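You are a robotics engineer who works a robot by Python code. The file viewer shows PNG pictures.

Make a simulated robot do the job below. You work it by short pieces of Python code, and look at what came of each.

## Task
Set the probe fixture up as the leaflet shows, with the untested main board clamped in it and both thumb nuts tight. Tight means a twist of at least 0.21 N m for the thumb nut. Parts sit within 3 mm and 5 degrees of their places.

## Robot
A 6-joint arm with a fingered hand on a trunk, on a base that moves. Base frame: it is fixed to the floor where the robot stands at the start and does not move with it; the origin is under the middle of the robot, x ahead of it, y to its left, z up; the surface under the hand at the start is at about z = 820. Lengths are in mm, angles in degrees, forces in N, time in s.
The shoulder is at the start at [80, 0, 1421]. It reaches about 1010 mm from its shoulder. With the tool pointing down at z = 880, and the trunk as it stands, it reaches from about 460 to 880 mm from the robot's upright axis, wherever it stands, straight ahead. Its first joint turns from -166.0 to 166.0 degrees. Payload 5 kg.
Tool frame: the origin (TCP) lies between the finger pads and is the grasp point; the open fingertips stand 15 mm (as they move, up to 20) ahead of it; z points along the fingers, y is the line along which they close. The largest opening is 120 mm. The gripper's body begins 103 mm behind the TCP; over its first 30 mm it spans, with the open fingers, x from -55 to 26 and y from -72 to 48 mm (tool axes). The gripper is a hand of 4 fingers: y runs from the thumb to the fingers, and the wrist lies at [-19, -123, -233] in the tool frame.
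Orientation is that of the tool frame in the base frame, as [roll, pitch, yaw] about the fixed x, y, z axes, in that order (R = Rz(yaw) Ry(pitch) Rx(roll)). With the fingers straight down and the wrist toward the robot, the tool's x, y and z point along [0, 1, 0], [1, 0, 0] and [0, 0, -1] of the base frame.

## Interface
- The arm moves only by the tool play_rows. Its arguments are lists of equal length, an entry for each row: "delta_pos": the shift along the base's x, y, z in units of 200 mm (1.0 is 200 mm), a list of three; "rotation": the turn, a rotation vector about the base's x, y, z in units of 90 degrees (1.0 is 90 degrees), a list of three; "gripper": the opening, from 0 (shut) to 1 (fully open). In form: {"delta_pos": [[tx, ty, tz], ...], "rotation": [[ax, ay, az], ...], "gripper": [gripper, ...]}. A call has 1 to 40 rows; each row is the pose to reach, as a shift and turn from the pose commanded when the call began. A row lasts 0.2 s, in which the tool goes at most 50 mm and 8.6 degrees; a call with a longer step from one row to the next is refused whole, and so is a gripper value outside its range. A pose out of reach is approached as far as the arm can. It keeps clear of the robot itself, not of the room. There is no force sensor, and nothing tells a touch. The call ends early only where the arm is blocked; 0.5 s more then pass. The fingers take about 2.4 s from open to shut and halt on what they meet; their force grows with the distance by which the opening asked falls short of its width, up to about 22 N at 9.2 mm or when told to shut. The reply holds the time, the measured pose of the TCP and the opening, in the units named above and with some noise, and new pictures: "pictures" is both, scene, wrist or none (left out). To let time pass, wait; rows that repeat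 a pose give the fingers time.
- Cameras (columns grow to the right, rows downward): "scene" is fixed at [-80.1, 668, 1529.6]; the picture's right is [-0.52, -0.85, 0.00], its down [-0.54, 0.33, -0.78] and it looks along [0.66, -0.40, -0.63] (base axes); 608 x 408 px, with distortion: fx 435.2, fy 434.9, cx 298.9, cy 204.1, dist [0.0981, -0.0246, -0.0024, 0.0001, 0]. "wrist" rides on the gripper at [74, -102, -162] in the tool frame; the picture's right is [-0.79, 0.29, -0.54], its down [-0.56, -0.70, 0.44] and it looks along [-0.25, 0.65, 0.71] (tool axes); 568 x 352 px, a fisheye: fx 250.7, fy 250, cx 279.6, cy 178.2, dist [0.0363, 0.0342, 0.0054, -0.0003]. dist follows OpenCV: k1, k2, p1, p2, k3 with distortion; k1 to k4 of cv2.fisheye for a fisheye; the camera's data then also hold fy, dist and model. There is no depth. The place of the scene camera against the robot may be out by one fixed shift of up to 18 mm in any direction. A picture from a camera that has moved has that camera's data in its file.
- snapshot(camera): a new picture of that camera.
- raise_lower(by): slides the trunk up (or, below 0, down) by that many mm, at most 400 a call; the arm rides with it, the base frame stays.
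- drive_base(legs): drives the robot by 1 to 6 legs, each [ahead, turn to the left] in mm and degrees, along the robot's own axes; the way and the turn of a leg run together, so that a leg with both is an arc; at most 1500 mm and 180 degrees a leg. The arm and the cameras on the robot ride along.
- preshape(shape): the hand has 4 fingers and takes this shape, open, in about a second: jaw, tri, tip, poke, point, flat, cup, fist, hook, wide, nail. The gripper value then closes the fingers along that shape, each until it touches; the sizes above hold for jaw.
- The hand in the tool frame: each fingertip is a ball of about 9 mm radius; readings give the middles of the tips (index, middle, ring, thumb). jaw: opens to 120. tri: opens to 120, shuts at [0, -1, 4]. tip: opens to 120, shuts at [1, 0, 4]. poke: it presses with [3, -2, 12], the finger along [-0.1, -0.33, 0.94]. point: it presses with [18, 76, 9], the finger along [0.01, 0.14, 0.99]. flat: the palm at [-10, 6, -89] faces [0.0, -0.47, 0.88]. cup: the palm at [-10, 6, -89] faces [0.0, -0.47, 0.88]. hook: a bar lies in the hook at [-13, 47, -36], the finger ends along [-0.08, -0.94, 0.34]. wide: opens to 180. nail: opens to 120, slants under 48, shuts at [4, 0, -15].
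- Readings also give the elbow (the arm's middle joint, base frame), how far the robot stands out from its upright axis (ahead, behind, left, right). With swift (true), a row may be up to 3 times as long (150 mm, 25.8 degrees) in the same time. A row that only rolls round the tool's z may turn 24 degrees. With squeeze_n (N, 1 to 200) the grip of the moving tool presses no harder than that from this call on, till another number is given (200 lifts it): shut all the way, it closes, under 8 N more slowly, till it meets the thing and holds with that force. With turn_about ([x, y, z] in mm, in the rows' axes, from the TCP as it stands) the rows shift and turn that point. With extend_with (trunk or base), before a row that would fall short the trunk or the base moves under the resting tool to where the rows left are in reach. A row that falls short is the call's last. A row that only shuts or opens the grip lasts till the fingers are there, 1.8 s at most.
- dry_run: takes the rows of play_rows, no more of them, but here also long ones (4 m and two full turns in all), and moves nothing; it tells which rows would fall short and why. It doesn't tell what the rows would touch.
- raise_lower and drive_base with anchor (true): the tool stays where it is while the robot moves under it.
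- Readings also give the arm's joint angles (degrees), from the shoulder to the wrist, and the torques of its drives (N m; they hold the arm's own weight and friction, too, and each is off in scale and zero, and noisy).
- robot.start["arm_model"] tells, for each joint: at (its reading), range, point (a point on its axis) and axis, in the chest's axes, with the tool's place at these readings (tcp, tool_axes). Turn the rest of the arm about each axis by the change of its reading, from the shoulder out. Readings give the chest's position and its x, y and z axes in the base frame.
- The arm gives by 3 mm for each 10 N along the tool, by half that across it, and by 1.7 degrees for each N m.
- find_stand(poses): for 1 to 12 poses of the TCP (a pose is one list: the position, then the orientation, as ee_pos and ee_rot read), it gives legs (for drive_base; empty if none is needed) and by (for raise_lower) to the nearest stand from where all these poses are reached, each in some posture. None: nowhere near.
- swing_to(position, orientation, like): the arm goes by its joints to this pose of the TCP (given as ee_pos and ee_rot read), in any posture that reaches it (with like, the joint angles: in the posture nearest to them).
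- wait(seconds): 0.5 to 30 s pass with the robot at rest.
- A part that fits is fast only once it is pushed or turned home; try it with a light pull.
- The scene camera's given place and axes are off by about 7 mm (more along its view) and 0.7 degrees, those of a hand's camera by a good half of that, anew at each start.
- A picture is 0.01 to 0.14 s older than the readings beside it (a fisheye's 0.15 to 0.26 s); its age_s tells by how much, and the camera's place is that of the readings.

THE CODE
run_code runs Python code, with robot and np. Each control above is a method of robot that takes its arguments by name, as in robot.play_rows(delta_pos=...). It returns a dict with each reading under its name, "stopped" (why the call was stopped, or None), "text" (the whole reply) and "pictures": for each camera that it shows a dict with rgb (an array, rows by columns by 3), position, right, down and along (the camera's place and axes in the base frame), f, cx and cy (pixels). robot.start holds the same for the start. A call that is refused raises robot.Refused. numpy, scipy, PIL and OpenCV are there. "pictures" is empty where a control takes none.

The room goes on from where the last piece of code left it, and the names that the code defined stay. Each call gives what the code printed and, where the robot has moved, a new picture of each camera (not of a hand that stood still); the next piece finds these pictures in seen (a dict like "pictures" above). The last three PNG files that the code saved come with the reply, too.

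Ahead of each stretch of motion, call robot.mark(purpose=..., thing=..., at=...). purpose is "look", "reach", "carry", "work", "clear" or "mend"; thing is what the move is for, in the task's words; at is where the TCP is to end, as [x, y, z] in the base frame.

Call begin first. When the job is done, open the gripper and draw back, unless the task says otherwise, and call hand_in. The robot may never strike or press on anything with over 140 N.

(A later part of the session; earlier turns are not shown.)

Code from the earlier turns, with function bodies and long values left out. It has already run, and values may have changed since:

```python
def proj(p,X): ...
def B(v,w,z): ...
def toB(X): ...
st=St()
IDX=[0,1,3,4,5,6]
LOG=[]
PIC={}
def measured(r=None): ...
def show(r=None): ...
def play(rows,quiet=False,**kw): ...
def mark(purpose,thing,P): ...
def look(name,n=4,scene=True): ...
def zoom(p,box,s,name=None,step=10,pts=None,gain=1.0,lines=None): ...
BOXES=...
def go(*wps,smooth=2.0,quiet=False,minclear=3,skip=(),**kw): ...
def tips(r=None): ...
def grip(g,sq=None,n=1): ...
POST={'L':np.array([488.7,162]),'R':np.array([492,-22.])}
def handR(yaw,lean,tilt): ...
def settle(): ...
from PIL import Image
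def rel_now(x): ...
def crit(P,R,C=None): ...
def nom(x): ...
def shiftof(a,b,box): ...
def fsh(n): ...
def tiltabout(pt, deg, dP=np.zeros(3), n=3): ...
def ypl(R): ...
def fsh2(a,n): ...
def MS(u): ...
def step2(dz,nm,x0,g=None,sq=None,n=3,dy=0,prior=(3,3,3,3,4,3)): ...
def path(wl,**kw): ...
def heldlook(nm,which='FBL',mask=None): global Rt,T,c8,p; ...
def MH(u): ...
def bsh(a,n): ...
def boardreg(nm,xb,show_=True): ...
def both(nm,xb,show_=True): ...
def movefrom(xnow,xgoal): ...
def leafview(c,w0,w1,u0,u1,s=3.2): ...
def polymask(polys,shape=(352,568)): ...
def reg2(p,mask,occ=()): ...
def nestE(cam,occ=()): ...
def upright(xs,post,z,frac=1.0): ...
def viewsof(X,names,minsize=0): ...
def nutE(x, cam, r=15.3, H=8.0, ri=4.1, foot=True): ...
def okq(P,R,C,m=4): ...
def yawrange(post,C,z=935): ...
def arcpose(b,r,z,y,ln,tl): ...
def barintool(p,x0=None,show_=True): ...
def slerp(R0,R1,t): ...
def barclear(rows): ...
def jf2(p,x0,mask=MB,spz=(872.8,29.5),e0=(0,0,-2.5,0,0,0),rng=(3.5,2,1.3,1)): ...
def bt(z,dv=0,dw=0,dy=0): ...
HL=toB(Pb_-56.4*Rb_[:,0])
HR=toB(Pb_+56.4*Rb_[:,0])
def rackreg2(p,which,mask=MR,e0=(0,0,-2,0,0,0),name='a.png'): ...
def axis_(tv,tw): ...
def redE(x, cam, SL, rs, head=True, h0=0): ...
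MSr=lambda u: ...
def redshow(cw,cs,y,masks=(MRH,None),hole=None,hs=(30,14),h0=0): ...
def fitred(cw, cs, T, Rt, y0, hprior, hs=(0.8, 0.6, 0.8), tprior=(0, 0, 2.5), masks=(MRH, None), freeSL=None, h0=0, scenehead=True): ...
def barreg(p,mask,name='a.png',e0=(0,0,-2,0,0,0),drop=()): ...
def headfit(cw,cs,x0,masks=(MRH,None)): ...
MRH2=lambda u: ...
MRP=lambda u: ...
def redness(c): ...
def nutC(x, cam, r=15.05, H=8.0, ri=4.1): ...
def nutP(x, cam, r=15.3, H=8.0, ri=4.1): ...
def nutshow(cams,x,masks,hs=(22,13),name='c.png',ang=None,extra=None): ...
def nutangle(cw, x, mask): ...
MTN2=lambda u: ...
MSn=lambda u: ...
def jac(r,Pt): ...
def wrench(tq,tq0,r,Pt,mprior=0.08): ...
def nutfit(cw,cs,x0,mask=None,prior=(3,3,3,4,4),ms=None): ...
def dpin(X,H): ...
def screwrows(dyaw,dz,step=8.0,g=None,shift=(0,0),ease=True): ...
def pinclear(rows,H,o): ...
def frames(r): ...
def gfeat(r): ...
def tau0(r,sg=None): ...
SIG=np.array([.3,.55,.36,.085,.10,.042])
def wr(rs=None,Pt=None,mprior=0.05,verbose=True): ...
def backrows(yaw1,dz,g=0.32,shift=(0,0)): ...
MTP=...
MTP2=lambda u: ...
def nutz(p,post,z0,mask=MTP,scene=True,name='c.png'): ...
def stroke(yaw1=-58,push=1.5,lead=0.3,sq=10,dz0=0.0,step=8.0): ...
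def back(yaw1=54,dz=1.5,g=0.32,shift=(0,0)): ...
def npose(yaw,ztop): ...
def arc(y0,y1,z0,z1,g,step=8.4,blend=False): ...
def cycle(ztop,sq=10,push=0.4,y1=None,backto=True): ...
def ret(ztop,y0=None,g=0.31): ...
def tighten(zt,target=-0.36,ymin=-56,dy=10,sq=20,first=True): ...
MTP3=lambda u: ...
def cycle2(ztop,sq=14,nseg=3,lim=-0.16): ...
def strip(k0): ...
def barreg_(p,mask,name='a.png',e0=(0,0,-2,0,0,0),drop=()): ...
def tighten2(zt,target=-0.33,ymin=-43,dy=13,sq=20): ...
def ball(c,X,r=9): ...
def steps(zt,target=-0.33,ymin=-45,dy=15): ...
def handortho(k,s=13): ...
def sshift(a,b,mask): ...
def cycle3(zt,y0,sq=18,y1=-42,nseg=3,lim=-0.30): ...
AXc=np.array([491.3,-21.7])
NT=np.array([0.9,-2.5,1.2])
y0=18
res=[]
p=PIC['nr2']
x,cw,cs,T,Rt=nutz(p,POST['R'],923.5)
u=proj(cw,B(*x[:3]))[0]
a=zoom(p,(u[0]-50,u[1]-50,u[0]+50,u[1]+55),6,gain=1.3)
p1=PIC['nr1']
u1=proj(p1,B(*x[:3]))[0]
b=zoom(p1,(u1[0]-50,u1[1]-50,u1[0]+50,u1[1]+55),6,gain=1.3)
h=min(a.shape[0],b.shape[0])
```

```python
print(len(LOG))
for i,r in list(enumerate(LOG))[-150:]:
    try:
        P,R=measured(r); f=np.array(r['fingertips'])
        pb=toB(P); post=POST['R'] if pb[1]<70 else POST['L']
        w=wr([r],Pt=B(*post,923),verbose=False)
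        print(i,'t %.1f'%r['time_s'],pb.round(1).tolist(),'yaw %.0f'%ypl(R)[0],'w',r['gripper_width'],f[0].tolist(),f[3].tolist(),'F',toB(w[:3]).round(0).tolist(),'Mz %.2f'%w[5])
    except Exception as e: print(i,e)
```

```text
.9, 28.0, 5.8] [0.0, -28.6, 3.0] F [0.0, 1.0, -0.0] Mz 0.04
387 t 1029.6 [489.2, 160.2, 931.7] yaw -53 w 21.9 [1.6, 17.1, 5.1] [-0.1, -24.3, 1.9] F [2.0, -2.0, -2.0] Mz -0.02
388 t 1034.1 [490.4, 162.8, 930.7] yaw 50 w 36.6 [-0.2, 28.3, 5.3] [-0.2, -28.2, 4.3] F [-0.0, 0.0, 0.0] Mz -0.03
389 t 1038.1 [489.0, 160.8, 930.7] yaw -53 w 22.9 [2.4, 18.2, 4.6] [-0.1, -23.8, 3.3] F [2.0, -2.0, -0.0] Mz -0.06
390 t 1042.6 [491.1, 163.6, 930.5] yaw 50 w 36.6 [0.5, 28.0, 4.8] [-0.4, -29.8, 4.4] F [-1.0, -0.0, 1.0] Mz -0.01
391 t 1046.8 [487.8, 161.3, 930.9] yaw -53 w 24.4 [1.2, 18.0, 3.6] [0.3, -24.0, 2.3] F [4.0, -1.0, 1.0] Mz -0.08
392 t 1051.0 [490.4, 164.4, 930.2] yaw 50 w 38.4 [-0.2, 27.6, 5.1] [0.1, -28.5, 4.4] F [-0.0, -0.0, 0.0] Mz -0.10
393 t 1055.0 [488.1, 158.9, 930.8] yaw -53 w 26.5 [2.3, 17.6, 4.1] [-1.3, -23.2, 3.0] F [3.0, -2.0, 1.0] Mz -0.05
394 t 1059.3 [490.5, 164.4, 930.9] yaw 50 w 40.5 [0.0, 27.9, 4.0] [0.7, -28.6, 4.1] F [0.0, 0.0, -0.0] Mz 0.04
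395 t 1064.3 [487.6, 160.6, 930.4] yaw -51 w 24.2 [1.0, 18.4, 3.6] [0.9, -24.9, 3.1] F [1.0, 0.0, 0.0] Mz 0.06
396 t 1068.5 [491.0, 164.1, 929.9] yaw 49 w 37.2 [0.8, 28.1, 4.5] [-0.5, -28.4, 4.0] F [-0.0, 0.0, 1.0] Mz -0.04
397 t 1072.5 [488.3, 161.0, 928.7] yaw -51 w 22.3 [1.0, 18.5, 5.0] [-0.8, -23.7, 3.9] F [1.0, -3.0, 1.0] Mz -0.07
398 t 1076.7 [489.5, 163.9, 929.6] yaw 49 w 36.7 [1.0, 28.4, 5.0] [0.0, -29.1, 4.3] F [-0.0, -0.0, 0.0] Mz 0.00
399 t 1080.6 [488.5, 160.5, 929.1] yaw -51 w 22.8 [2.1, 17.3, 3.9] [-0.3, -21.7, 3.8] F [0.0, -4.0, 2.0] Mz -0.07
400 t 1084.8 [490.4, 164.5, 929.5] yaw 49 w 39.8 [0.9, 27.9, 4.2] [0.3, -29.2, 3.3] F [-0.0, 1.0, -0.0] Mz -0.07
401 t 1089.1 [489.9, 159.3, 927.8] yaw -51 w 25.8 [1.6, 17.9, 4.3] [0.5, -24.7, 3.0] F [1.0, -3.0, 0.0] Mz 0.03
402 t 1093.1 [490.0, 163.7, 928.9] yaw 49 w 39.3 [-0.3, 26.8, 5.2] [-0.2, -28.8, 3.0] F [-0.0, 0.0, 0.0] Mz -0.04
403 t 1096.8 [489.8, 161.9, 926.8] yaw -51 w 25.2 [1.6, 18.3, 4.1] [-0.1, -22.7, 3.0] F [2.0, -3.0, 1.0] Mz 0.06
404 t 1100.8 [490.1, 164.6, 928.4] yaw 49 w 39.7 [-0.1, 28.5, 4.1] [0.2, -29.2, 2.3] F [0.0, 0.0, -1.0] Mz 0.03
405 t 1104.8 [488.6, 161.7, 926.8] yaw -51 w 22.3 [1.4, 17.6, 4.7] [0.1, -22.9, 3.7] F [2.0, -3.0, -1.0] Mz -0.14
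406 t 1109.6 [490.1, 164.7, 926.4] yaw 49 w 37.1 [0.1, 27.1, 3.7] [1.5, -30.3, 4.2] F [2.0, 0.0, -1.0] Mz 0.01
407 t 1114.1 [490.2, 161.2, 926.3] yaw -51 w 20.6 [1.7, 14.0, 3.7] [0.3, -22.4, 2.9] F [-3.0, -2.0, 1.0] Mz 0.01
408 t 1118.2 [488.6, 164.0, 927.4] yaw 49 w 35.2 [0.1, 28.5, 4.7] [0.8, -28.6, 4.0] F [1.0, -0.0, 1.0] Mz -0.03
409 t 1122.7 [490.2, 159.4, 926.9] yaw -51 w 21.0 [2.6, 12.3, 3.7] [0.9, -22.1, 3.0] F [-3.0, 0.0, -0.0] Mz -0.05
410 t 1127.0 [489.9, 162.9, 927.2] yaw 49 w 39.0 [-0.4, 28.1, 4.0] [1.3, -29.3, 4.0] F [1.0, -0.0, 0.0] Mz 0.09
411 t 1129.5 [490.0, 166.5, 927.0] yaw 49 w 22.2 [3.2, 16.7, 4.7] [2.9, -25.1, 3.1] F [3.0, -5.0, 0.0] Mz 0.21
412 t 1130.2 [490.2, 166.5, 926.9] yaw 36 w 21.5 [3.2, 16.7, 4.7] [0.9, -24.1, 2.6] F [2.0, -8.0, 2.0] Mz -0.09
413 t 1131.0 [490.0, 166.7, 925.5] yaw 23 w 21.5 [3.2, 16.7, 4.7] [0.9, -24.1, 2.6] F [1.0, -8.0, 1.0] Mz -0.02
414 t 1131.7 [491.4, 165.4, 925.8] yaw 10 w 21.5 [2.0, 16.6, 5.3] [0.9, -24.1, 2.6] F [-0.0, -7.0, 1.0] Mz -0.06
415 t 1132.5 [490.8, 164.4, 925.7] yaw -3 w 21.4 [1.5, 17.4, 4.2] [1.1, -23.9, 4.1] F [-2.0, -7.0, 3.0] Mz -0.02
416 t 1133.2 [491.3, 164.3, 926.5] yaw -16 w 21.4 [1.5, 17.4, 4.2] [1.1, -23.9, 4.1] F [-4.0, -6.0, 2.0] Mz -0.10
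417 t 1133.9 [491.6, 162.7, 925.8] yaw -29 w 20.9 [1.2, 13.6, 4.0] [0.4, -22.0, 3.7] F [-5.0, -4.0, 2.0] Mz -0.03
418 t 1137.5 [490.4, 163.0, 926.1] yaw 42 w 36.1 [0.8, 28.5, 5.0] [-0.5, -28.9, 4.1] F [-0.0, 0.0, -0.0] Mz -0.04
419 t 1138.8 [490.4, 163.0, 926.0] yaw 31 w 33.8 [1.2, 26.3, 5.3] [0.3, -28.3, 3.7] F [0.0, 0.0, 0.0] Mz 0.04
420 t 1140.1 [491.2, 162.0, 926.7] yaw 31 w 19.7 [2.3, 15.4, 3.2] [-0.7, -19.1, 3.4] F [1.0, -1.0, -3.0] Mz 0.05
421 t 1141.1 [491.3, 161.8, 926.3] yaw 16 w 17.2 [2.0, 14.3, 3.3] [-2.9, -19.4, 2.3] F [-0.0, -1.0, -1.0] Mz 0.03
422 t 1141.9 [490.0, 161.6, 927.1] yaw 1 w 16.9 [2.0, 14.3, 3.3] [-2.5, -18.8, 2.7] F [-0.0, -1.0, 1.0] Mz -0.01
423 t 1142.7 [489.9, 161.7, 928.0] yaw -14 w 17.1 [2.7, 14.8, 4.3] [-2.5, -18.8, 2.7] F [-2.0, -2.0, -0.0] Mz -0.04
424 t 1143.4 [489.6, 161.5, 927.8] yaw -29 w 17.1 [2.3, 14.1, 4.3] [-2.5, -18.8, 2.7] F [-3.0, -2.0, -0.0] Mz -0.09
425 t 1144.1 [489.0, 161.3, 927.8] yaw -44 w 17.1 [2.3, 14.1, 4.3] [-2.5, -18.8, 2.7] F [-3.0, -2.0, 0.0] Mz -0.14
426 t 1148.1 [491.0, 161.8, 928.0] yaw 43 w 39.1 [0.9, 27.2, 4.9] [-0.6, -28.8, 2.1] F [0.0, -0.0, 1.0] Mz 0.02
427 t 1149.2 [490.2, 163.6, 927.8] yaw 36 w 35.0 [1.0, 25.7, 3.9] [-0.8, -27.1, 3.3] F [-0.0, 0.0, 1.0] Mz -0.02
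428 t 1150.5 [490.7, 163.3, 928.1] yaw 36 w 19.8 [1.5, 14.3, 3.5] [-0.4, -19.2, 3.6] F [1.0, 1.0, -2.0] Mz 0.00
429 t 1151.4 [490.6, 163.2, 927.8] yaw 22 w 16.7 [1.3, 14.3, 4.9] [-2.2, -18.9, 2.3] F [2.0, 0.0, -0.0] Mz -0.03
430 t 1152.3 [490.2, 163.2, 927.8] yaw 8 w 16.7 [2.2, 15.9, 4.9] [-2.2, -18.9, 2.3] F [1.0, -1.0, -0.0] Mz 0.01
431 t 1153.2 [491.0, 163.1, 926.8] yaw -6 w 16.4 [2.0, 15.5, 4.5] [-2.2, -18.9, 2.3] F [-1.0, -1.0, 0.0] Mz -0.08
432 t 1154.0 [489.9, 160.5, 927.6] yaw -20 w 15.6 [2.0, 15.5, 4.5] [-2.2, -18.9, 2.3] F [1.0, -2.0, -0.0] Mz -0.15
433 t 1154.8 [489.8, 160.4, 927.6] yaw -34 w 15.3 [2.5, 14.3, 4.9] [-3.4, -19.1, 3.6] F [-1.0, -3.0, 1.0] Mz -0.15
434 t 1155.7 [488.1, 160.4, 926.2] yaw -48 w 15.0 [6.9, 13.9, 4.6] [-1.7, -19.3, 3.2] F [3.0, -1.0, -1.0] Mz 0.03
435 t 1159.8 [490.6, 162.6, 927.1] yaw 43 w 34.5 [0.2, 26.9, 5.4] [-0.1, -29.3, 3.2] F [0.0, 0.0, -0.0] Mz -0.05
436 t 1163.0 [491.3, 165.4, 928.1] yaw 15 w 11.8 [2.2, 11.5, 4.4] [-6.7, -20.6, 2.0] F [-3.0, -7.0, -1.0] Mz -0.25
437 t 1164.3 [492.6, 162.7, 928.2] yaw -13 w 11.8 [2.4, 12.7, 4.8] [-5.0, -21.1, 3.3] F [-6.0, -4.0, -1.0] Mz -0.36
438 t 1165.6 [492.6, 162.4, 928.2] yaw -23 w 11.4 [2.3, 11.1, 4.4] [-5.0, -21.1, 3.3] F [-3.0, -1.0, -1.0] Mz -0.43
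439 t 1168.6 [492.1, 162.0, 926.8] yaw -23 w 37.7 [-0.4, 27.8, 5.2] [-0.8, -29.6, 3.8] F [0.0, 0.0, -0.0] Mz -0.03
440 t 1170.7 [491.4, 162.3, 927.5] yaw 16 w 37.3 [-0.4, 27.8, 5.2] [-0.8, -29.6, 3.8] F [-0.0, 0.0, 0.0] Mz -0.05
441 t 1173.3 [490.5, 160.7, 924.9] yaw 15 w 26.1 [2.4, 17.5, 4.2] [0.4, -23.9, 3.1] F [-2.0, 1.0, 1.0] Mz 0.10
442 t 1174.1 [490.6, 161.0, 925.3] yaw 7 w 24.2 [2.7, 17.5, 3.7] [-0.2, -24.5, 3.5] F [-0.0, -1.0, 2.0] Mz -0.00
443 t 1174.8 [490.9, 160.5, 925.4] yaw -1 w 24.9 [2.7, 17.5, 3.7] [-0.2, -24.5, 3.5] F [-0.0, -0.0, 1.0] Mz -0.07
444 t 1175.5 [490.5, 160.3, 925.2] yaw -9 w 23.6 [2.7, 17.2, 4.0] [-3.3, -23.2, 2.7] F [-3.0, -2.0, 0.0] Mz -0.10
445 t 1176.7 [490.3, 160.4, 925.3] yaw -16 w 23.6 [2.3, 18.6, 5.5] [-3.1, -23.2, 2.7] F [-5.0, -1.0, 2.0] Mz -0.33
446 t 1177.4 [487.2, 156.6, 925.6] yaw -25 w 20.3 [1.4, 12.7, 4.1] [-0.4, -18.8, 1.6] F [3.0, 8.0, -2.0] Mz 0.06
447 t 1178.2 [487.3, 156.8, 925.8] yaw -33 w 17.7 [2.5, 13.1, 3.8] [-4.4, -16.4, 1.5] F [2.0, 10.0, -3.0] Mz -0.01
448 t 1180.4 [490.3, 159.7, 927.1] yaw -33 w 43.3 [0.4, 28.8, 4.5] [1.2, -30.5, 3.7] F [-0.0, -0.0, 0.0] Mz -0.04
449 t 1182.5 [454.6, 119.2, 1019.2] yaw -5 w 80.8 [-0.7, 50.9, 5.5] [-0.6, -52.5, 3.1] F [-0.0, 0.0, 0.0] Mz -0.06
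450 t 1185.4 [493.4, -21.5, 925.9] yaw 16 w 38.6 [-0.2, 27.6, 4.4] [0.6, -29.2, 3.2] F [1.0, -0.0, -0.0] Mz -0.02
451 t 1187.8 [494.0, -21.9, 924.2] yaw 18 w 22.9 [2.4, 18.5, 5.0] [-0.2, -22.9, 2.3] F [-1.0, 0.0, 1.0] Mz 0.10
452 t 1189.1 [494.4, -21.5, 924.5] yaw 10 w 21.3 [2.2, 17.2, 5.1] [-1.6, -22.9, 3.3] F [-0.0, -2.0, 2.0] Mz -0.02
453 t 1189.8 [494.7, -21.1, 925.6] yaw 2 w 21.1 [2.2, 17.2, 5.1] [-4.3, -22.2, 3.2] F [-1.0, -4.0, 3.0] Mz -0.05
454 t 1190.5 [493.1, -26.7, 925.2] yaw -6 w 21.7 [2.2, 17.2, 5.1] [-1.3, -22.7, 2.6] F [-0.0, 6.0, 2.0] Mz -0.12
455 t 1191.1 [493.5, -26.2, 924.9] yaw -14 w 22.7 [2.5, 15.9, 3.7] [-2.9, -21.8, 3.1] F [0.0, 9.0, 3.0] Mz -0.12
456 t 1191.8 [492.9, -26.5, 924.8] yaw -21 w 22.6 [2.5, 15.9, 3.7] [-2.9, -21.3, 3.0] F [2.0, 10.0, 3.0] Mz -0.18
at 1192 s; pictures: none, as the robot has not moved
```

```python
for i,r in list(enumerate(LOG))[325:378]:
    try:
        P,R=measured(r); f=np.array(r['fingertips'])
        pb=toB(P); post=POST['R'] if pb[1]<70 else POST['L']
        w=wr([r],Pt=B(*post,923),verbose=False)
        print(i,'t %.1f'%r['time_s'],pb.round(1).tolist(),'yaw %.0f'%ypl(R)[0],'w',r['gripper_width'],f[0].tolist(),f[3].tolist(),'F',toB(w[:3]).round(0).tolist(),'Mz %.2f'%w[5], 'tau7',r['joint torques'][6])
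    except Exception as e: print(i,e)
print(SIG,IDX)
```

```text
325 t 859.1 [490.2, -22.4, 931.8] yaw -58 w 26.1 [1.8, 18.6, 3.3] [-0.1, -24.2, 3.2] F [5.0, -2.0, -1.0] Mz 0.07 tau7 0.11
326 t 863.6 [492.4, -20.4, 930.5] yaw 56 w 37.2 [0.1, 28.1, 4.6] [1.2, -28.5, 3.2] F [-0.0, -0.0, 0.0] Mz -0.02 tau7 -0.06
327 t 868.1 [492.2, -23.3, 929.6] yaw -58 w 21.7 [2.0, 18.1, 5.0] [1.1, -24.2, 3.3] F [0.0, -2.0, 0.0] Mz -0.08 tau7 -0.04
328 t 872.7 [491.7, -21.8, 930.4] yaw 56 w 36.2 [0.9, 27.5, 5.0] [-0.3, -29.0, 2.7] F [-0.0, -0.0, 1.0] Mz -0.05 tau7 -0.02
329 t 876.8 [491.6, -23.8, 929.6] yaw -58 w 20.6 [1.6, 17.0, 4.9] [-0.4, -23.7, 4.5] F [0.0, -1.0, -0.0] Mz -0.04 tau7 -0.04
330 t 881.3 [494.0, -20.5, 930.6] yaw 56 w 37.7 [0.8, 27.8, 5.0] [-0.2, -29.0, 3.2] F [-0.0, 0.0, 1.0] Mz -0.05 tau7 -0.03
331 t 886.0 [491.3, -24.7, 929.6] yaw -58 w 23.1 [1.8, 17.2, 5.6] [-0.2, -24.8, 2.6] F [1.0, -2.0, -1.0] Mz -0.07 tau7 -0.01
332 t 890.6 [493.5, -20.9, 929.3] yaw 56 w 37.3 [0.3, 28.1, 5.6] [0.4, -28.9, 3.6] F [-0.0, 0.0, 0.0] Mz -0.09 tau7 0.01
333 t 895.0 [491.9, -23.6, 930.5] yaw -58 w 20.7 [1.1, 18.4, 5.3] [-0.3, -23.6, 3.4] F [3.0, -3.0, 0.0] Mz -0.05 tau7 0.05
334 t 899.5 [492.9, -21.4, 928.9] yaw 56 w 38.3 [0.6, 27.3, 4.8] [0.1, -29.1, 3.3] F [-0.0, 0.0, 0.0] Mz -0.05 tau7 -0.02
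335 t 903.9 [491.5, -24.1, 929.0] yaw -58 w 24.5 [1.9, 17.1, 3.9] [-1.2, -23.1, 3.6] F [1.0, -2.0, 0.0] Mz 0.01 tau7 -0.04
336 t 908.5 [492.9, -21.5, 929.0] yaw 56 w 40.8 [1.1, 28.0, 4.2] [0.2, -29.8, 2.7] F [0.0, 0.0, -1.0] Mz -0.01 tau7 -0.07
337 t 913.5 [491.7, -23.6, 930.5] yaw -58 w 21.9 [2.0, 18.5, 4.3] [-3.4, -24.0, 3.3] F [1.0, -3.0, -2.0] Mz -0.18 tau7 0.07
338 t 918.0 [493.1, -20.9, 928.7] yaw 40 w 38.8 [0.8, 26.5, 4.9] [-0.2, -29.0, 4.3] F [-0.0, 0.0, 0.0] Mz 0.01 tau7 -0.07
339 t 920.1 [493.5, -20.9, 928.4] yaw 40 w 20.8 [0.1, 17.4, 5.1] [0.1, -21.7, 3.3] F [-2.0, -1.0, 2.0] Mz -0.01 tau7 -0.07
340 t 921.0 [493.4, -21.1, 928.3] yaw 30 w 20.2 [0.1, 17.4, 5.1] [-0.9, -22.0, 3.5] F [2.0, -2.0, 0.0] Mz -0.09 tau7 -0.14
341 t 921.8 [493.4, -21.5, 928.3] yaw 20 w 20.5 [0.1, 17.4, 5.1] [-0.9, -22.0, 3.5] F [0.0, -1.0, 0.0] Mz -0.08 tau7 -0.06
342 t 922.5 [494.0, -22.2, 929.0] yaw 10 w 20.5 [0.1, 17.4, 5.1] [-0.9, -22.0, 3.5] F [2.0, -0.0, -0.0] Mz -0.06 tau7 -0.05
343 t 923.2 [494.1, -22.7, 929.2] yaw 0 w 20.4 [0.1, 17.4, 5.1] [-0.1, -22.5, 3.4] F [2.0, -2.0, 2.0] Mz -0.06 tau7 -0.08
344 t 923.9 [493.4, -22.6, 927.8] yaw -10 w 20.3 [1.0, 16.8, 5.3] [-0.1, -22.5, 3.4] F [2.0, -2.0, 2.0] Mz -0.06 tau7 -0.05
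345 t 924.5 [493.3, -22.9, 927.7] yaw -20 w 20.3 [1.0, 16.8, 5.3] [-0.1, -22.5, 3.4] F [2.0, -2.0, 1.0] Mz -0.06 tau7 -0.04
346 t 925.2 [492.7, -22.6, 928.6] yaw -30 w 20.7 [1.6, 16.6, 4.9] [-0.1, -22.5, 3.4] F [1.0, -2.0, 0.0] Mz -0.05 tau7 -0.07
347 t 926.1 [492.3, -22.8, 928.5] yaw -40 w 20.7 [1.6, 16.6, 4.9] [-0.1, -22.5, 3.4] F [2.0, -3.0, -1.0] Mz -0.08 tau7 -0.02
348 t 926.8 [492.1, -23.0, 927.7] yaw -50 w 20.7 [1.6, 16.6, 4.9] [-1.0, -22.9, 3.1] F [-0.0, -2.0, 2.0] Mz -0.07 tau7 -0.07
349 t 932.2 [493.5, -20.9, 928.4] yaw 56 w 36.6 [1.0, 28.5, 5.3] [0.9, -28.5, 3.4] F [-0.0, 0.0, -0.0] Mz -0.03 tau7 -0.03
350 t 935.2 [493.2, -21.3, 929.2] yaw 21 w 24.6 [0.8, 19.0, 4.4] [0.1, -22.9, 3.0] F [-1.0, -2.0, 2.0] Mz -0.01 tau7 -0.13
351 t 936.7 [493.3, -23.9, 929.1] yaw -14 w 23.5 [2.9, 17.9, 4.2] [0.1, -22.9, 3.0] F [3.0, -2.0, 1.0] Mz 0.00 tau7 -0.08
352 t 938.3 [492.6, -22.9, 927.9] yaw -49 w 25.7 [2.9, 17.9, 4.2] [0.0, -23.4, 3.3] F [2.0, -3.0, 0.0] Mz -0.10 tau7 0.03
353 t 942.6 [492.9, -20.7, 928.9] yaw 56 w 39.7 [0.5, 26.6, 4.1] [-0.1, -28.7, 3.3] F [-0.0, -0.0, 1.0] Mz -0.06 tau7 -0.04
354 t 945.6 [494.4, -22.1, 928.2] yaw 21 w 25.7 [1.7, 18.4, 3.5] [-1.3, -22.8, 2.9] F [0.0, 0.0, 2.0] Mz -0.03 tau7 -0.02
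355 t 947.1 [492.1, -23.3, 928.1] yaw -14 w 25.7 [1.5, 18.1, 3.7] [0.7, -23.1, 3.2] F [2.0, -1.0, 1.0] Mz -0.07 tau7 -0.02
356 t 948.6 [491.0, -23.1, 927.7] yaw -49 w 25.6 [1.5, 18.1, 3.7] [1.1, -24.7, 3.2] F [3.0, -2.0, 1.0] Mz -0.00 tau7 0.02
357 t 952.8 [493.0, -20.6, 927.5] yaw 56 w 36.4 [0.1, 26.6, 4.9] [-0.4, -28.9, 2.8] F [0.0, 0.0, 0.0] Mz 0.02 tau7 -0.06
358 t 956.4 [493.5, -23.3, 929.5] yaw 4 w 22.8 [1.2, 19.2, 4.9] [-0.4, -23.9, 3.6] F [-1.0, 1.0, 3.0] Mz 0.02 tau7 -0.02
359 t 958.3 [492.2, -24.2, 928.0] yaw -49 w 23.7 [0.8, 16.8, 4.8] [-0.7, -24.2, 3.1] F [2.0, -2.0, 1.0] Mz 0.06 tau7 -0.03
360 t 962.7 [493.7, -19.5, 927.6] yaw 56 w 37.5 [0.3, 27.9, 5.7] [-0.5, -28.8, 2.9] F [-0.0, 0.0, 1.0] Mz 0.04 tau7 -0.1
361 t 965.6 [492.3, -22.8, 927.4] yaw 4 w 24.1 [2.2, 18.2, 4.5] [0.5, -22.7, 3.6] F [2.0, 1.0, 1.0] Mz -0.05 tau7 0.04
362 t 967.6 [491.4, -22.5, 926.2] yaw -49 w 23.6 [2.2, 18.2, 4.5] [0.5, -22.7, 3.6] F [3.0, -3.0, -0.0] Mz -0.13 tau7 0.1
363 t 971.9 [494.2, -21.2, 926.4] yaw 56 w 38.2 [1.0, 28.0, 5.2] [-0.1, -29.5, 3.9] F [0.0, -0.0, 1.0] Mz -0.00 tau7 -0.09
364 t 975.0 [491.7, -22.1, 926.1] yaw 4 w 22.0 [2.5, 18.7, 5.6] [-2.9, -21.2, 3.3] F [1.0, 0.0, 0.0] Mz -0.06 tau7 -0.02
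365 t 977.1 [492.2, -23.4, 927.1] yaw -49 w 22.9 [2.3, 18.4, 4.9] [-0.9, -22.5, 3.6] F [2.0, -2.0, -0.0] Mz -0.21 tau7 0.13
366 t 981.7 [493.1, -21.0, 927.7] yaw 38 w 36.4 [0.1, 27.6, 4.5] [-0.3, -29.1, 4.3] F [0.0, 0.0, -0.0] Mz 0.04 tau7 -0.12
367 t 983.8 [494.4, -20.8, 925.8] yaw 38 w 22.8 [2.5, 18.7, 4.6] [-1.2, -21.9, 4.4] F [2.0, 1.0, 1.0] Mz -0.03 tau7 -0.02
368 t 984.7 [494.5, -20.9, 926.0] yaw 25 w 22.0 [2.9, 18.9, 5.2] [-4.3, -23.3, 3.3] F [3.0, -2.0, 3.0] Mz -0.20 tau7 -0.02
369 t 985.6 [493.6, -25.8, 927.6] yaw 12 w 21.1 [3.0, 17.9, 5.3] [-2.7, -22.2, 2.6] F [1.0, 6.0, 3.0] Mz -0.16 tau7 0.36
370 t 986.5 [493.6, -23.4, 927.5] yaw -1 w 21.2 [1.3, 17.7, 3.9] [0.1, -21.2, 3.5] F [1.0, 2.0, 2.0] Mz -0.20 tau7 0.22
371 t 987.4 [493.1, -23.6, 927.5] yaw -15 w 21.3 [1.3, 17.7, 3.9] [0.1, -23.3, 3.9] F [5.0, 0.0, 0.0] Mz -0.22 tau7 0.23
372 t 988.2 [493.0, -23.0, 927.6] yaw -28 w 21.3 [1.3, 17.7, 3.9] [-2.0, -22.9, 3.9] F [4.0, 0.0, 1.0] Mz -0.31 tau7 0.31
373 t 988.9 [492.4, -23.1, 927.4] yaw -41 w 21.6 [1.3, 17.7, 3.9] [-2.0, -22.9, 3.9] F [3.0, -2.0, -1.0] Mz -0.29 tau7 0.21
374 t 991.1 [491.8, -25.1, 927.7] yaw -42 w 37.9 [-0.2, 28.7, 4.2] [-0.5, -29.1, 3.7] F [-0.0, -0.0, 0.0] Mz 0.05 tau7 -0.13
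375 t 995.9 [467.8, -236.8, 860.5] yaw 45 w 42.4 [-0.1, 31.2, 5.4] [-0.4, -32.2, 4.0] F [0.0, 0.0, -0.0] Mz -0.02 tau7 -0.07
376 t 997.6 [470.7, -235.5, 837.6] yaw 33 w 42.0 [0.4, 30.2, 5.2] [-0.6, -31.0, 4.1] F [1.0, 2.0, -2.0] Mz -0.08 tau7 -0.23
377 t 999.3 [470.9, -235.4, 837.2] yaw 33 w 22.9 [1.6, 17.4, 5.3] [0.3, -23.0, 3.0] F [1.0, 2.0, -1.0] Mz 0.09 tau7 -0.11
[0.3 0.6 0.4 0.1 0.1 0. ] [0, 1, 3, 4, 5, 6]
at 1192 s; pictures: none, as the robot has not moved
```

```python
from collections import Counter
print(Counter(r.get('shape') for r in LOG))
seen_=set()
for i,r in enumerate(LOG):
    k=(r.get('shape'),int(r['gripper_width']//10))
    if r.get('shape') in ('tri','jaw') and k not in seen_:
        seen_.add(k); print(i,r['shape'],r['gripper_width'],r['fingertips'])
print(HR,HL); print({k:v for k,v in BOXES.items()} if isinstance(BOXES,dict) else BOXES)
print(robot.start['arm_model'])
```

```text
Counter({'tip': 310, 'nail': 117, 'jaw': 24, 'point': 6})
0 jaw 119.6 [[7.9, 67.7, 5.0], [-14.0, 69.5, 4.8], [-36.3, 69.3, -0.4], [-0.1, -68.4, 1.5]]
117 jaw 105.9 [[7.9, 60.5, 5.4], [-13.9, 60.9, 5.3], [-34.5, 62.6, -0.1], [0.0, -62.0, 3.8]]
119 jaw 95.1 [[7.7, 56.2, 5.7], [-14.0, 56.9, 4.6], [-35.0, 57.5, 0.2], [-0.8, -57.6, 4.1]]
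120 jaw 85.5 [[8.3, 50.7, 5.2], [-13.9, 51.4, 5.0], [-35.5, 50.0, 0.8], [1.5, -53.1, 3.9]]
285 jaw 49.6 [[8.0, 34.2, 4.6], [-13.7, 34.8, 5.2], [-35.2, 35.5, -0.2], [0.0, -34.9, 4.0]]
287 jaw 23.0 [[8.4, 20.1, 5.5], [-14.4, 19.9, 3.5], [-35.9, 18.1, 1.5], [1.1, -24.0, 3.8]]
[491.3  13.6 911.1] [489.4 126.3 911.1]
{'base': ([430, -39, 820], [553, 181, 853.5]), 'rack': ([712, 247, 820], [856, 336, 860]), 'plate': ([436, 228, 820], [623, 378, 831]), 'tray': ([735, -400, 820], [925, -305, 848]), 'neigh': ([420, -1120, 820], [745, -365, 875]), 'nest': ([444, -37, 860], [538, 176, 873.5]), 'stopL': ([474, 132, 873], [505, 146, 884]), 'stopR': ([477, -6, 873], [507, 8, 884]), 'wpBR': ([np.float64(522.3896360137524), np.float64(45.44550413553783), 872], [np.float64(532.3896360137524), np.float64(55.44550413553783), 888.5]), 'wpFL': ([np.float64(448.0703639862475), np.float64(83.87449586446215), 872], [np.float64(458.0703639862475), np.float64(93.87449586446215), 888.5]), 'wpBL': ([np.float64(521.595807929492), np.float64(85.33760657414888), 872], [np.float64(531.595807929492), np.float64(95.33760657414888), 888.5]), 'wpFR': ([np.float64(448.8641920705078), np.float64(43.98239342585108), 872], [np.float64(458.8641920705078), np.float64(53.98239342585108), 888.5]), 'standB': ([841, -2, 819], [894, 115, 833]), 'board': ([458, 3, 872], [523, 136, 881]), 'spR': ([482, -33, 872], [503, -12, 903]), 'spL': ([478, 152, 872], [499, 173, 903]), 'barF': ([474, -37, 902], [507, 177, 911.3]), 'nutR': ([477, -38, 911], [508, -7, 925]), 'nutL': ([473, 147, 911], [504, 178, 925])}
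{'at': [-11.04, 42.09, 0.0, 106.59, -7.13, -112.04, 6.17], 'range': [[-164.0, 164.0], [-66.0, 124.0], [0.0, 0.0], [2.0, 147.0], [-164.0, 164.0], [-115.0, 115.0], [-172.0, 172.0]], 'point': [[79.8, -0.1, 105.1], [79.8, -0.1, 0.1], [160.2, 15.6, -90.5], [375.9, 57.7, -276.0], [463.9, 74.8, -203.2], [581.8, 97.8, -5.8], [623.9, 97.8, -61.7]], 'axis': [[0.0001, 0.0, -1.0], [0.1914, -0.9815, 0.0], [0.0, 0.0, 0.0], [0.1914, -0.9815, 0.0], [0.5101, 0.0995, 0.8543], [0.0858, -0.9942, 0.0645], [0.6018, 0.0001, -0.7986]], 'slides': [False, False, False, False, False, False, False], 'tcp': [704.7, 117.3, -238.8], 'tool_axes': [[0.0, 1.0, 0.0001], [1.0, 0.0, 0.0], [0.0, 0.0001, -1.0]]}
at 1192 s; pictures: none, as the robot has not moved
```

```python
mark('mend','thumb nut',npose(8,947)[0])
grip(0.36)
P,R=npose(8,947)
go(dict(P=st.P+B(0,0,10),v=12,g=0.42),dict(P=P,R=R,g=0.8),skip=('nutR','postR','barF','spR'))
st.r=robot.preshape(shape='tri'); st.g=1.0; LOG.append({k:v for k,v in st.r.items() if k!='pictures'})
print(st.r['fingertips'],st.r['gripper_width'],st.r['stopped']); show()
p=look('nr3')
x,cw,cs,T,Rt=nutz(p,POST['R'],923.5,mask=lambda u:np.ones(len(u),bool)&(u[:,0]<300))
```

```text
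t 1193.3 bench [493.4 -23.3 925.8] err [ 0.1  0.  -0.2] [ 0.  -0.2 -0.1] w 43.7 q [72.7, -2.3, 0.0, 114.3, -3.5, -71.9, 1.3] stopped None
rows 7 ik err 0 joint margin 31.1 max dq 9.3 q end [ 82.5   2.3   0.  113.7  21.1 -81.5 -34. ] 
  near: {'stopR': (30.7, 19, 0), 'board': (34.0, 19, 0)}
t 1195.2 bench [493.8 -23.1 949.4] err [-0.  -0.9 -0.7] [-0.2  0.1 -0.1] w 83.2 q [82.2, 2.3, 0.0, 113.6, 20.7, -81.4, -33.8] stopped None
[[11.4, 68.9, 3.4], [-10.8, 63.6, 5.0], [-33.2, -8.4, -66.3], [0.2, -68.9, 1.8]] 108.8 None
t 1196.1 bench [493.8 -23.2 949.4] err [-0.1 -1.  -0.7] [-0.   0.1 -0.1] w 108.8 q [82.2, 2.3, 0.0, 113.6, 20.7, -81.4, -33.7] stopped None
ew [ 0.7  0.2 -1.6 -0.1  0.1  0. ] es [ 0.1  0.1 -0.1] tool-cmd [ 0.6 -1.1 -1.8]
fit [492.69, -22.52, 924.2, 930.33] n [91, 36] mad px 0.19
nut top 924.20, post top 930.33, stands out 6.13 in tool [ 2.1 -2.8 23.9]
at 1197 s; pictures: scene, wrist, c.png
```

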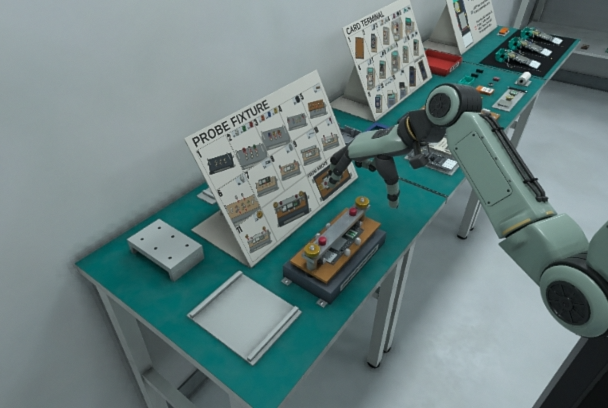

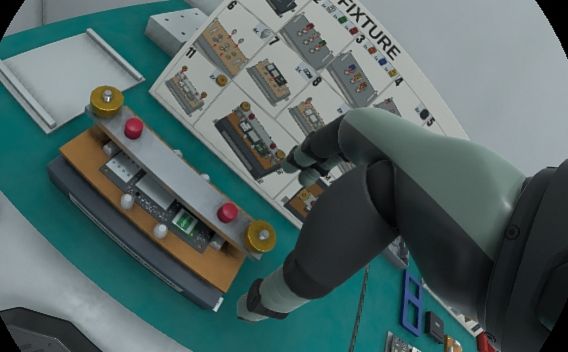

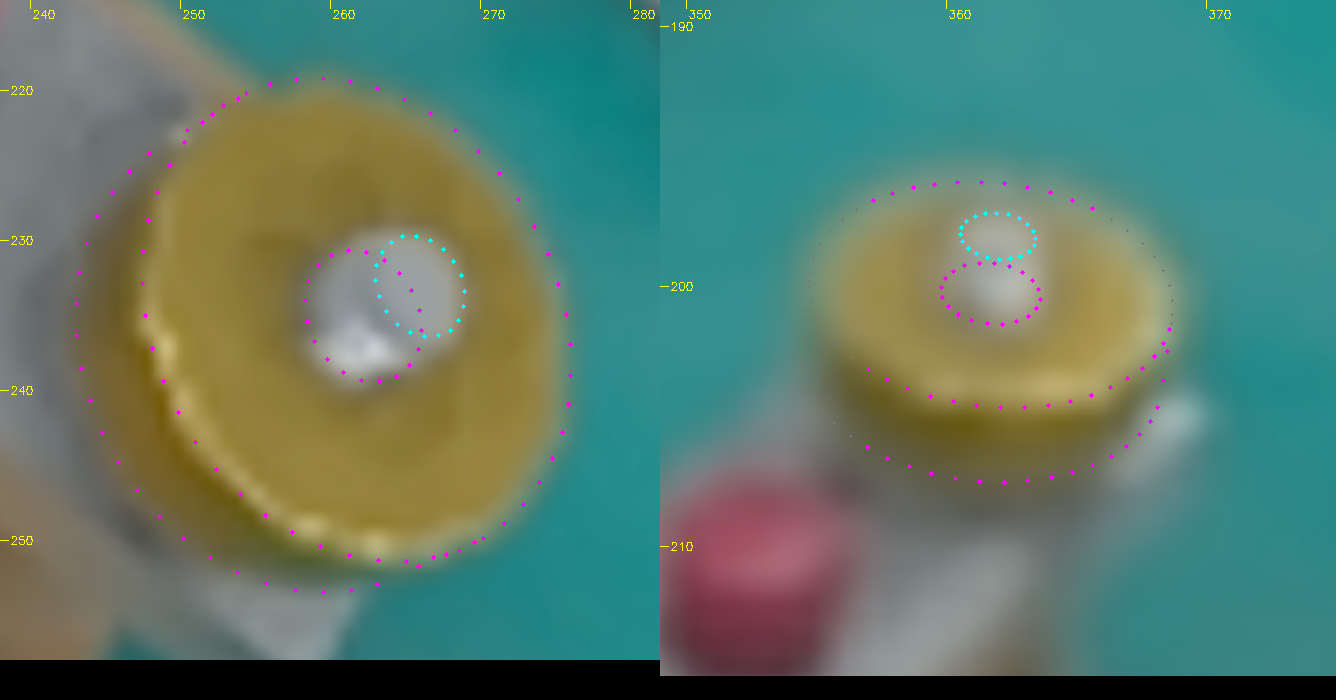

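```python
allm=lambda u:np.ones(len(u),bool)&(u[:,0]<300)
nutangle(cw,[*x[:3],0,0],allm)
def triclear(rows,H,o):
    h=o/2+9; Y=np.array([[11,h,5],[-11,h,5],[0,-1-h,3.3],[11,h+6,-17],[-11,h+6,-17],[0,-h-7,-17]]); r=np.array([9,9,9,11,11,12])
    return round(float(min((dpin(toB(P+B(1,-.8,-2.1)+Y@R.T),H)-r).min() for P,R,g in rows)),1)
for y in (20,8,0,-20,-35,-45,-55): print(y,triclear([(*npose(y,923.3),0)],HR,40),triclear([(*npose(y,923.3),0)],HR,22))
P,R=npose(8,923.6)
mark('reach','thumb nut',P)
go(dict(P=npose(8,938)[0],R=R,g=0.5,n=5),dict(P=P,R=R,g=0.36,n=3),skip=('nutR','postR','barF','spR'))
settle(); print(st.r['fingertips'],st.r['gripper_width']); wb=wr()
p=look('nr4'); x,cw,cs,T,Rt=nutz(p,POST['R'],923.5); nutangle(cw,[*x[:3],0,0],MTP)
f=np.array(st.r['fingertips']); print('tips bench',toB(T+f@Rt.T).round(1))
```

```text
corner at 9.5 amp 0.12 r 15.00 n 174
20 14.6 9.7
8 20.8 14.9
0 24.8 18.2
-20 20.4 18.0
-35 13.6 13.2
-45 8.9 10.0
-55 4.1 7.0
rows 10 ik err 0 joint margin 33.3 max dq 0.8 q end [ 82.5   1.3   0.  110.8  21.3 -77.9 -35.5] 
  near: {'stopR': (33.7, 19, 9)}
t 1200.2 bench [493.9 -21.9 925.4] err [ 0.1  0.3 -1.3] [-0.   0.1 -0.1] w 45.5 q [82.2, 1.2, 0.0, 110.7, 21.0, -77.6, -35.2] stopped None
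[[11.0, 29.7, 4.4], [-12.1, 30.6, 4.2], [-33.4, -7.8, -65.2], [0.2, -31.3, 2.6]] 43.8
  yaw 8 dtau [0.06, 0.39, -0.19, 0.04, 0.03, 0.01] F [0.4, 0.0, -0.2] Mz -0.005 +-0.06
ew [ 0.6 -0.  -1.4 -0.1  0.1 -0. ] es [ 0.2  0.1 -0.2] tool-cmd [ 0.1 -1.  -2.5]
fit [493.03, -22.92, 923.03, 929.89] n [63, 33] mad px 0.16
nut top 923.03, post top 929.89, stands out 6.86 in tool [ 0.5 -0.9  1. ]
corner at 10.3 amp 0.14 r 15.44 n 115
tips bench [[522.   -8.4 920.6]
 [526.1 -31.1 921.9]
 [487.3 -54.9 990.3]
 [463.1 -27.5 920.1]]
at 1201 s; pictures: scene, wrist, c.png
```

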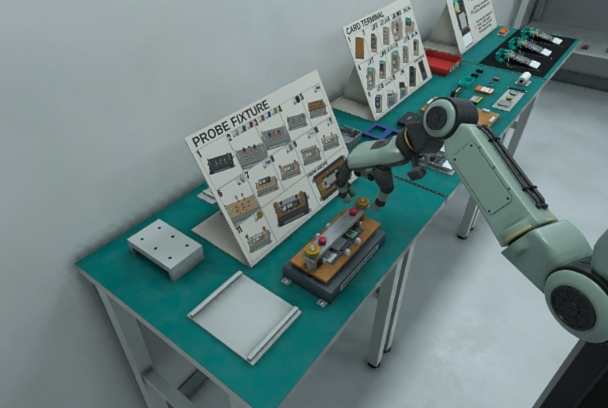

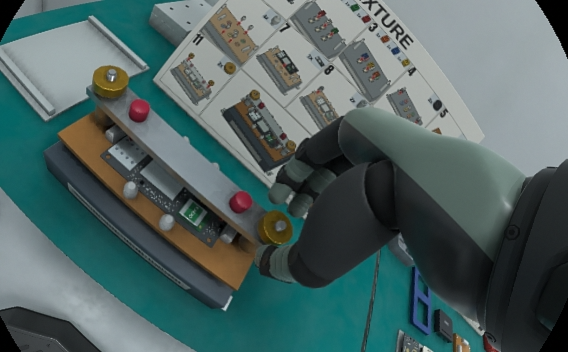

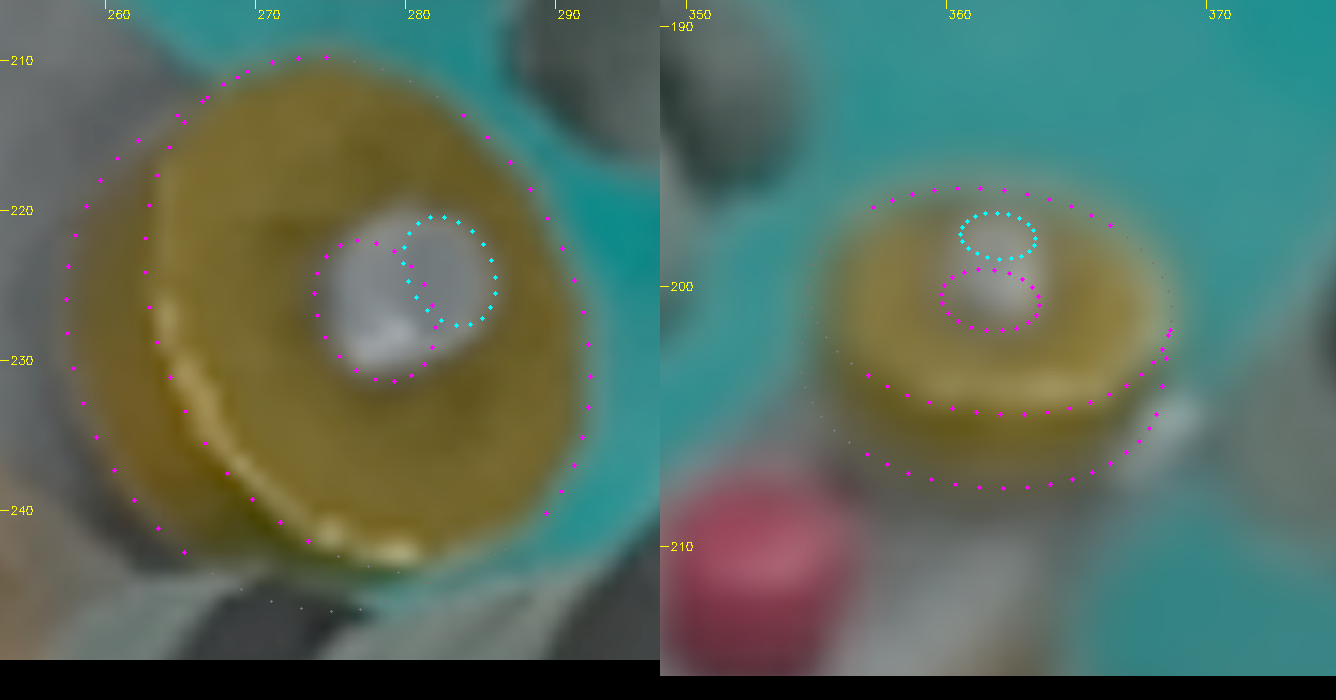

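```python
def npose3(yaw,ztop):
    R=handR(yaw,0.5,-2.0); return B(*AXc,ztop+1.7)-R@np.array(NT),R
Z3=922.9
mark('work','thumb nut',npose3(-25,Z3)[0])
play([(*npose3(8,Z3),0.30),(*npose3(8,Z3),0.0)],squeeze_n=20)
w=wr(); print(st.r['fingertips'])
for y in (1,-6,-13,-20):
    play([(*npose3(y,Z3),0.0)],quiet=True); w=wr(); f=st.r['fingertips']; print('   ',toB(measured()[0]).round(1),f[0],f[1],f[3],st.r['joint torques'][6])
    if w[5]<-0.40: break
```

```text
t 1203.4 bench [494.1 -22.1 925.1] err [ 0.3  0.1 -0.8] [ 0.2 -0.1 -0.2] w 18.9 q [83.1, 2.3, 0.0, 109.6, 22.5, -79.5, -34.7] stopped None
  yaw 8 dtau [-0.27, 0.66, 0.45, 0.18, -0.08, 0.05] F [-0.6, 0.6, 1.5] Mz -0.006 +-0.06
[[11.9, 17.7, 4.6], [-11.6, 11.4, 2.9], [-33.0, -8.3, -71.5], [-0.1, -22.4, 3.1]]
  yaw 1 dtau [0.35, 0.72, 0.42, -0.03, 0.39, -0.0] F [1.0, -0.8, 0.6] Mz -0.013 +-0.06
    [493.9 -22.1 925.1] [12.1, 16.7, 4.8] [-12.5, 13.0, 3.2] [-2.0, -22.1, 2.8] -0.09
  yaw -6 dtau [-0.99, 0.91, 0.33, 0.39, 0.55, 0.19] F [3.0, 0.9, -0.3] Mz -0.125 +-0.06
    [493.2 -23.6 926.7] [12.1, 16.7, 4.8] [-12.9, 10.8, 3.4] [-2.3, -21.6, 2.6] 0.1
  yaw -13 dtau [-0.94, 1.84, 0.82, 0.99, 0.43, 0.28] F [2.1, 2.7, 2.0] Mz -0.106 +-0.06
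    [491.8 -24.6 925.4] [12.1, 16.7, 4.8] [-12.5, 11.3, 2.7] [-4.2, -20.8, 2.8] 0.19
  yaw -20 dtau [-1.75, 2.2, 1.46, 0.56, 0.76, 0.47] F [2.9, 2.2, 2.4] Mz -0.366 +-0.06
    [491.7 -25.  925.1] [12.1, 16.7, 4.8] [-11.9, 10.3, 2.9] [-5.6, -21.1, 2.5] 0.38
at 1206 s; pictures: scene, wrist
```

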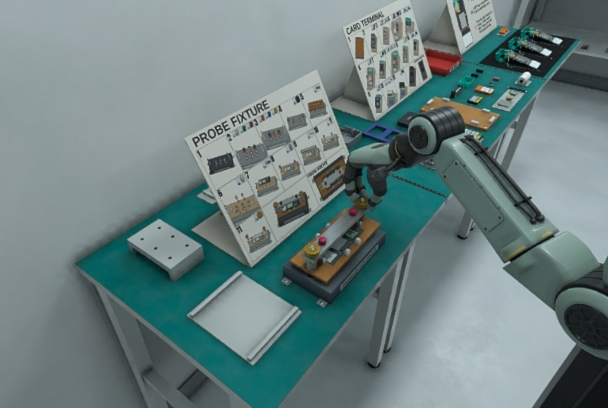

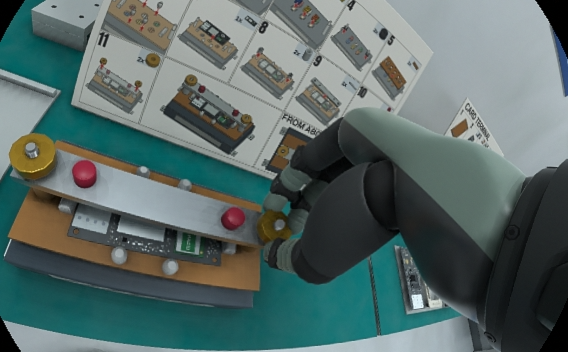

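```python
for y in (-26,-32):
    play([(*npose3(y,Z3),0.0)],quiet=True); w=wr(); f=st.r['fingertips']; print('   ',toB(measured()[0]).round(1),f[0],f[1],f[3],st.r['joint torques'][6])
    if w[5]<-0.45: break
p=look('nr5'); 
u=proj(p,B(*POST['R'],923))[0]; zoom(p,(u[0]-60,u[1]-70,u[0]+70,u[1]+60),6,name='a.png',gain=1.4);
```

```text
yaw -25 dtau [-1.25, 1.4, 0.77, 0.5, 0.65, 0.45] F [3.1, 1.8, 0.8] Mz -0.361 +-0.06
    [492.5 -24.8 925.2] [11.0, 16.8, 5.0] [-11.9, 10.3, 2.9] [-4.2, -21.0, 3.2] 0.36
  yaw -32 dtau [-1.99, 3.28, 1.03, 1.05, 1.16, 0.62] F [5.8, 3.0, 0.9] Mz -0.386 +-0.06
    [492.  -24.7 925.3] [11.0, 16.8, 5.0] [-11.9, 10.3, 2.9] [-4.2, -21.0, 3.2] 0.53
at 1207 s; pictures: scene, wrist, a.png
```

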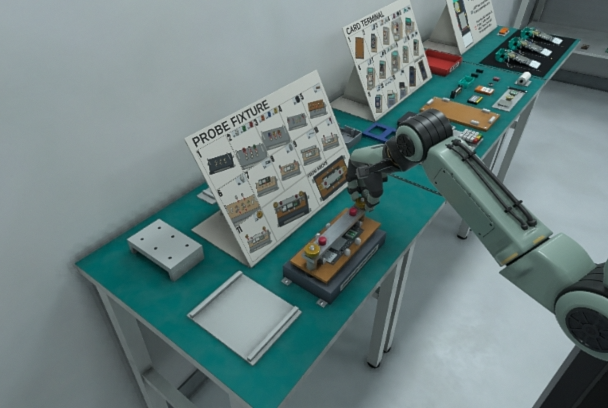

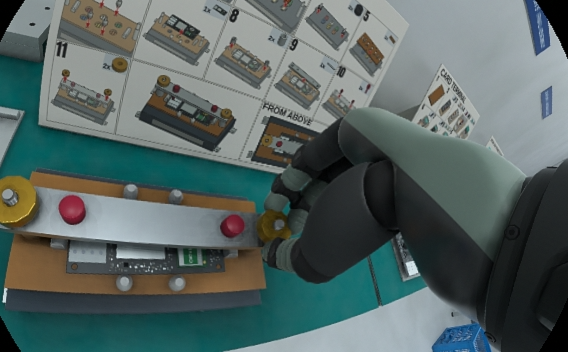

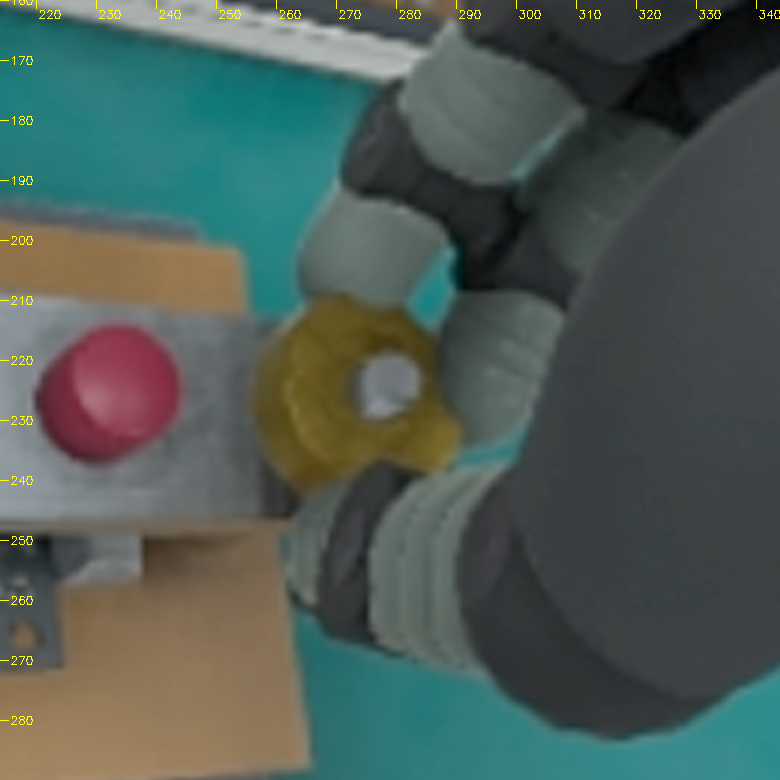

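```python
Pend=B(420,0,1040)
mark('clear','thumb nut',Pend)
grip(0.36)
go(dict(P=st.P+B(0,0,28),v=14,g=0.45),dict(P=Pend,R=handR(-10,0,0),g=1.0),skip=('nutR','postR','barF','spR'))
settle()
p=look('fin2',n=6)
zoom(p,(60,90,330,330),4.5,name='a.png',step=0,gain=1.15)
zoom(p['scene'],(260,170,410,320),7,name='b.png',step=0,gain=1.15);
```

```text
t 1209.0 bench [493.7 -23.1 926. ] err [0.7 0.6 0.1] [-0.  -0.  -0.2] w 43.8 q [69.9, -1.6, 0.0, 113.9, -10.9, -74.8, 15.3] stopped None
rows 7 ik err 0 joint margin 10.5 max dq 8.6 q end [ 79.2  -1.6   0.  136.5   9.2 -98.7 -10.9] 
  near: {'stopR': (30.8, 19, 0), 'board': (33.8, 19, 0)}
t 1211.0 bench [ 419.8    0.  1039.2] err [-0.2  0.  -0.8] [-0.2 -0.1  0.2] w 89.2 q [79.5, -1.9, 0.0, 136.7, 9.4, -98.6, -11.2] stopped None
at 1212 s; pictures: scene, wrist, a.png, b.png
```

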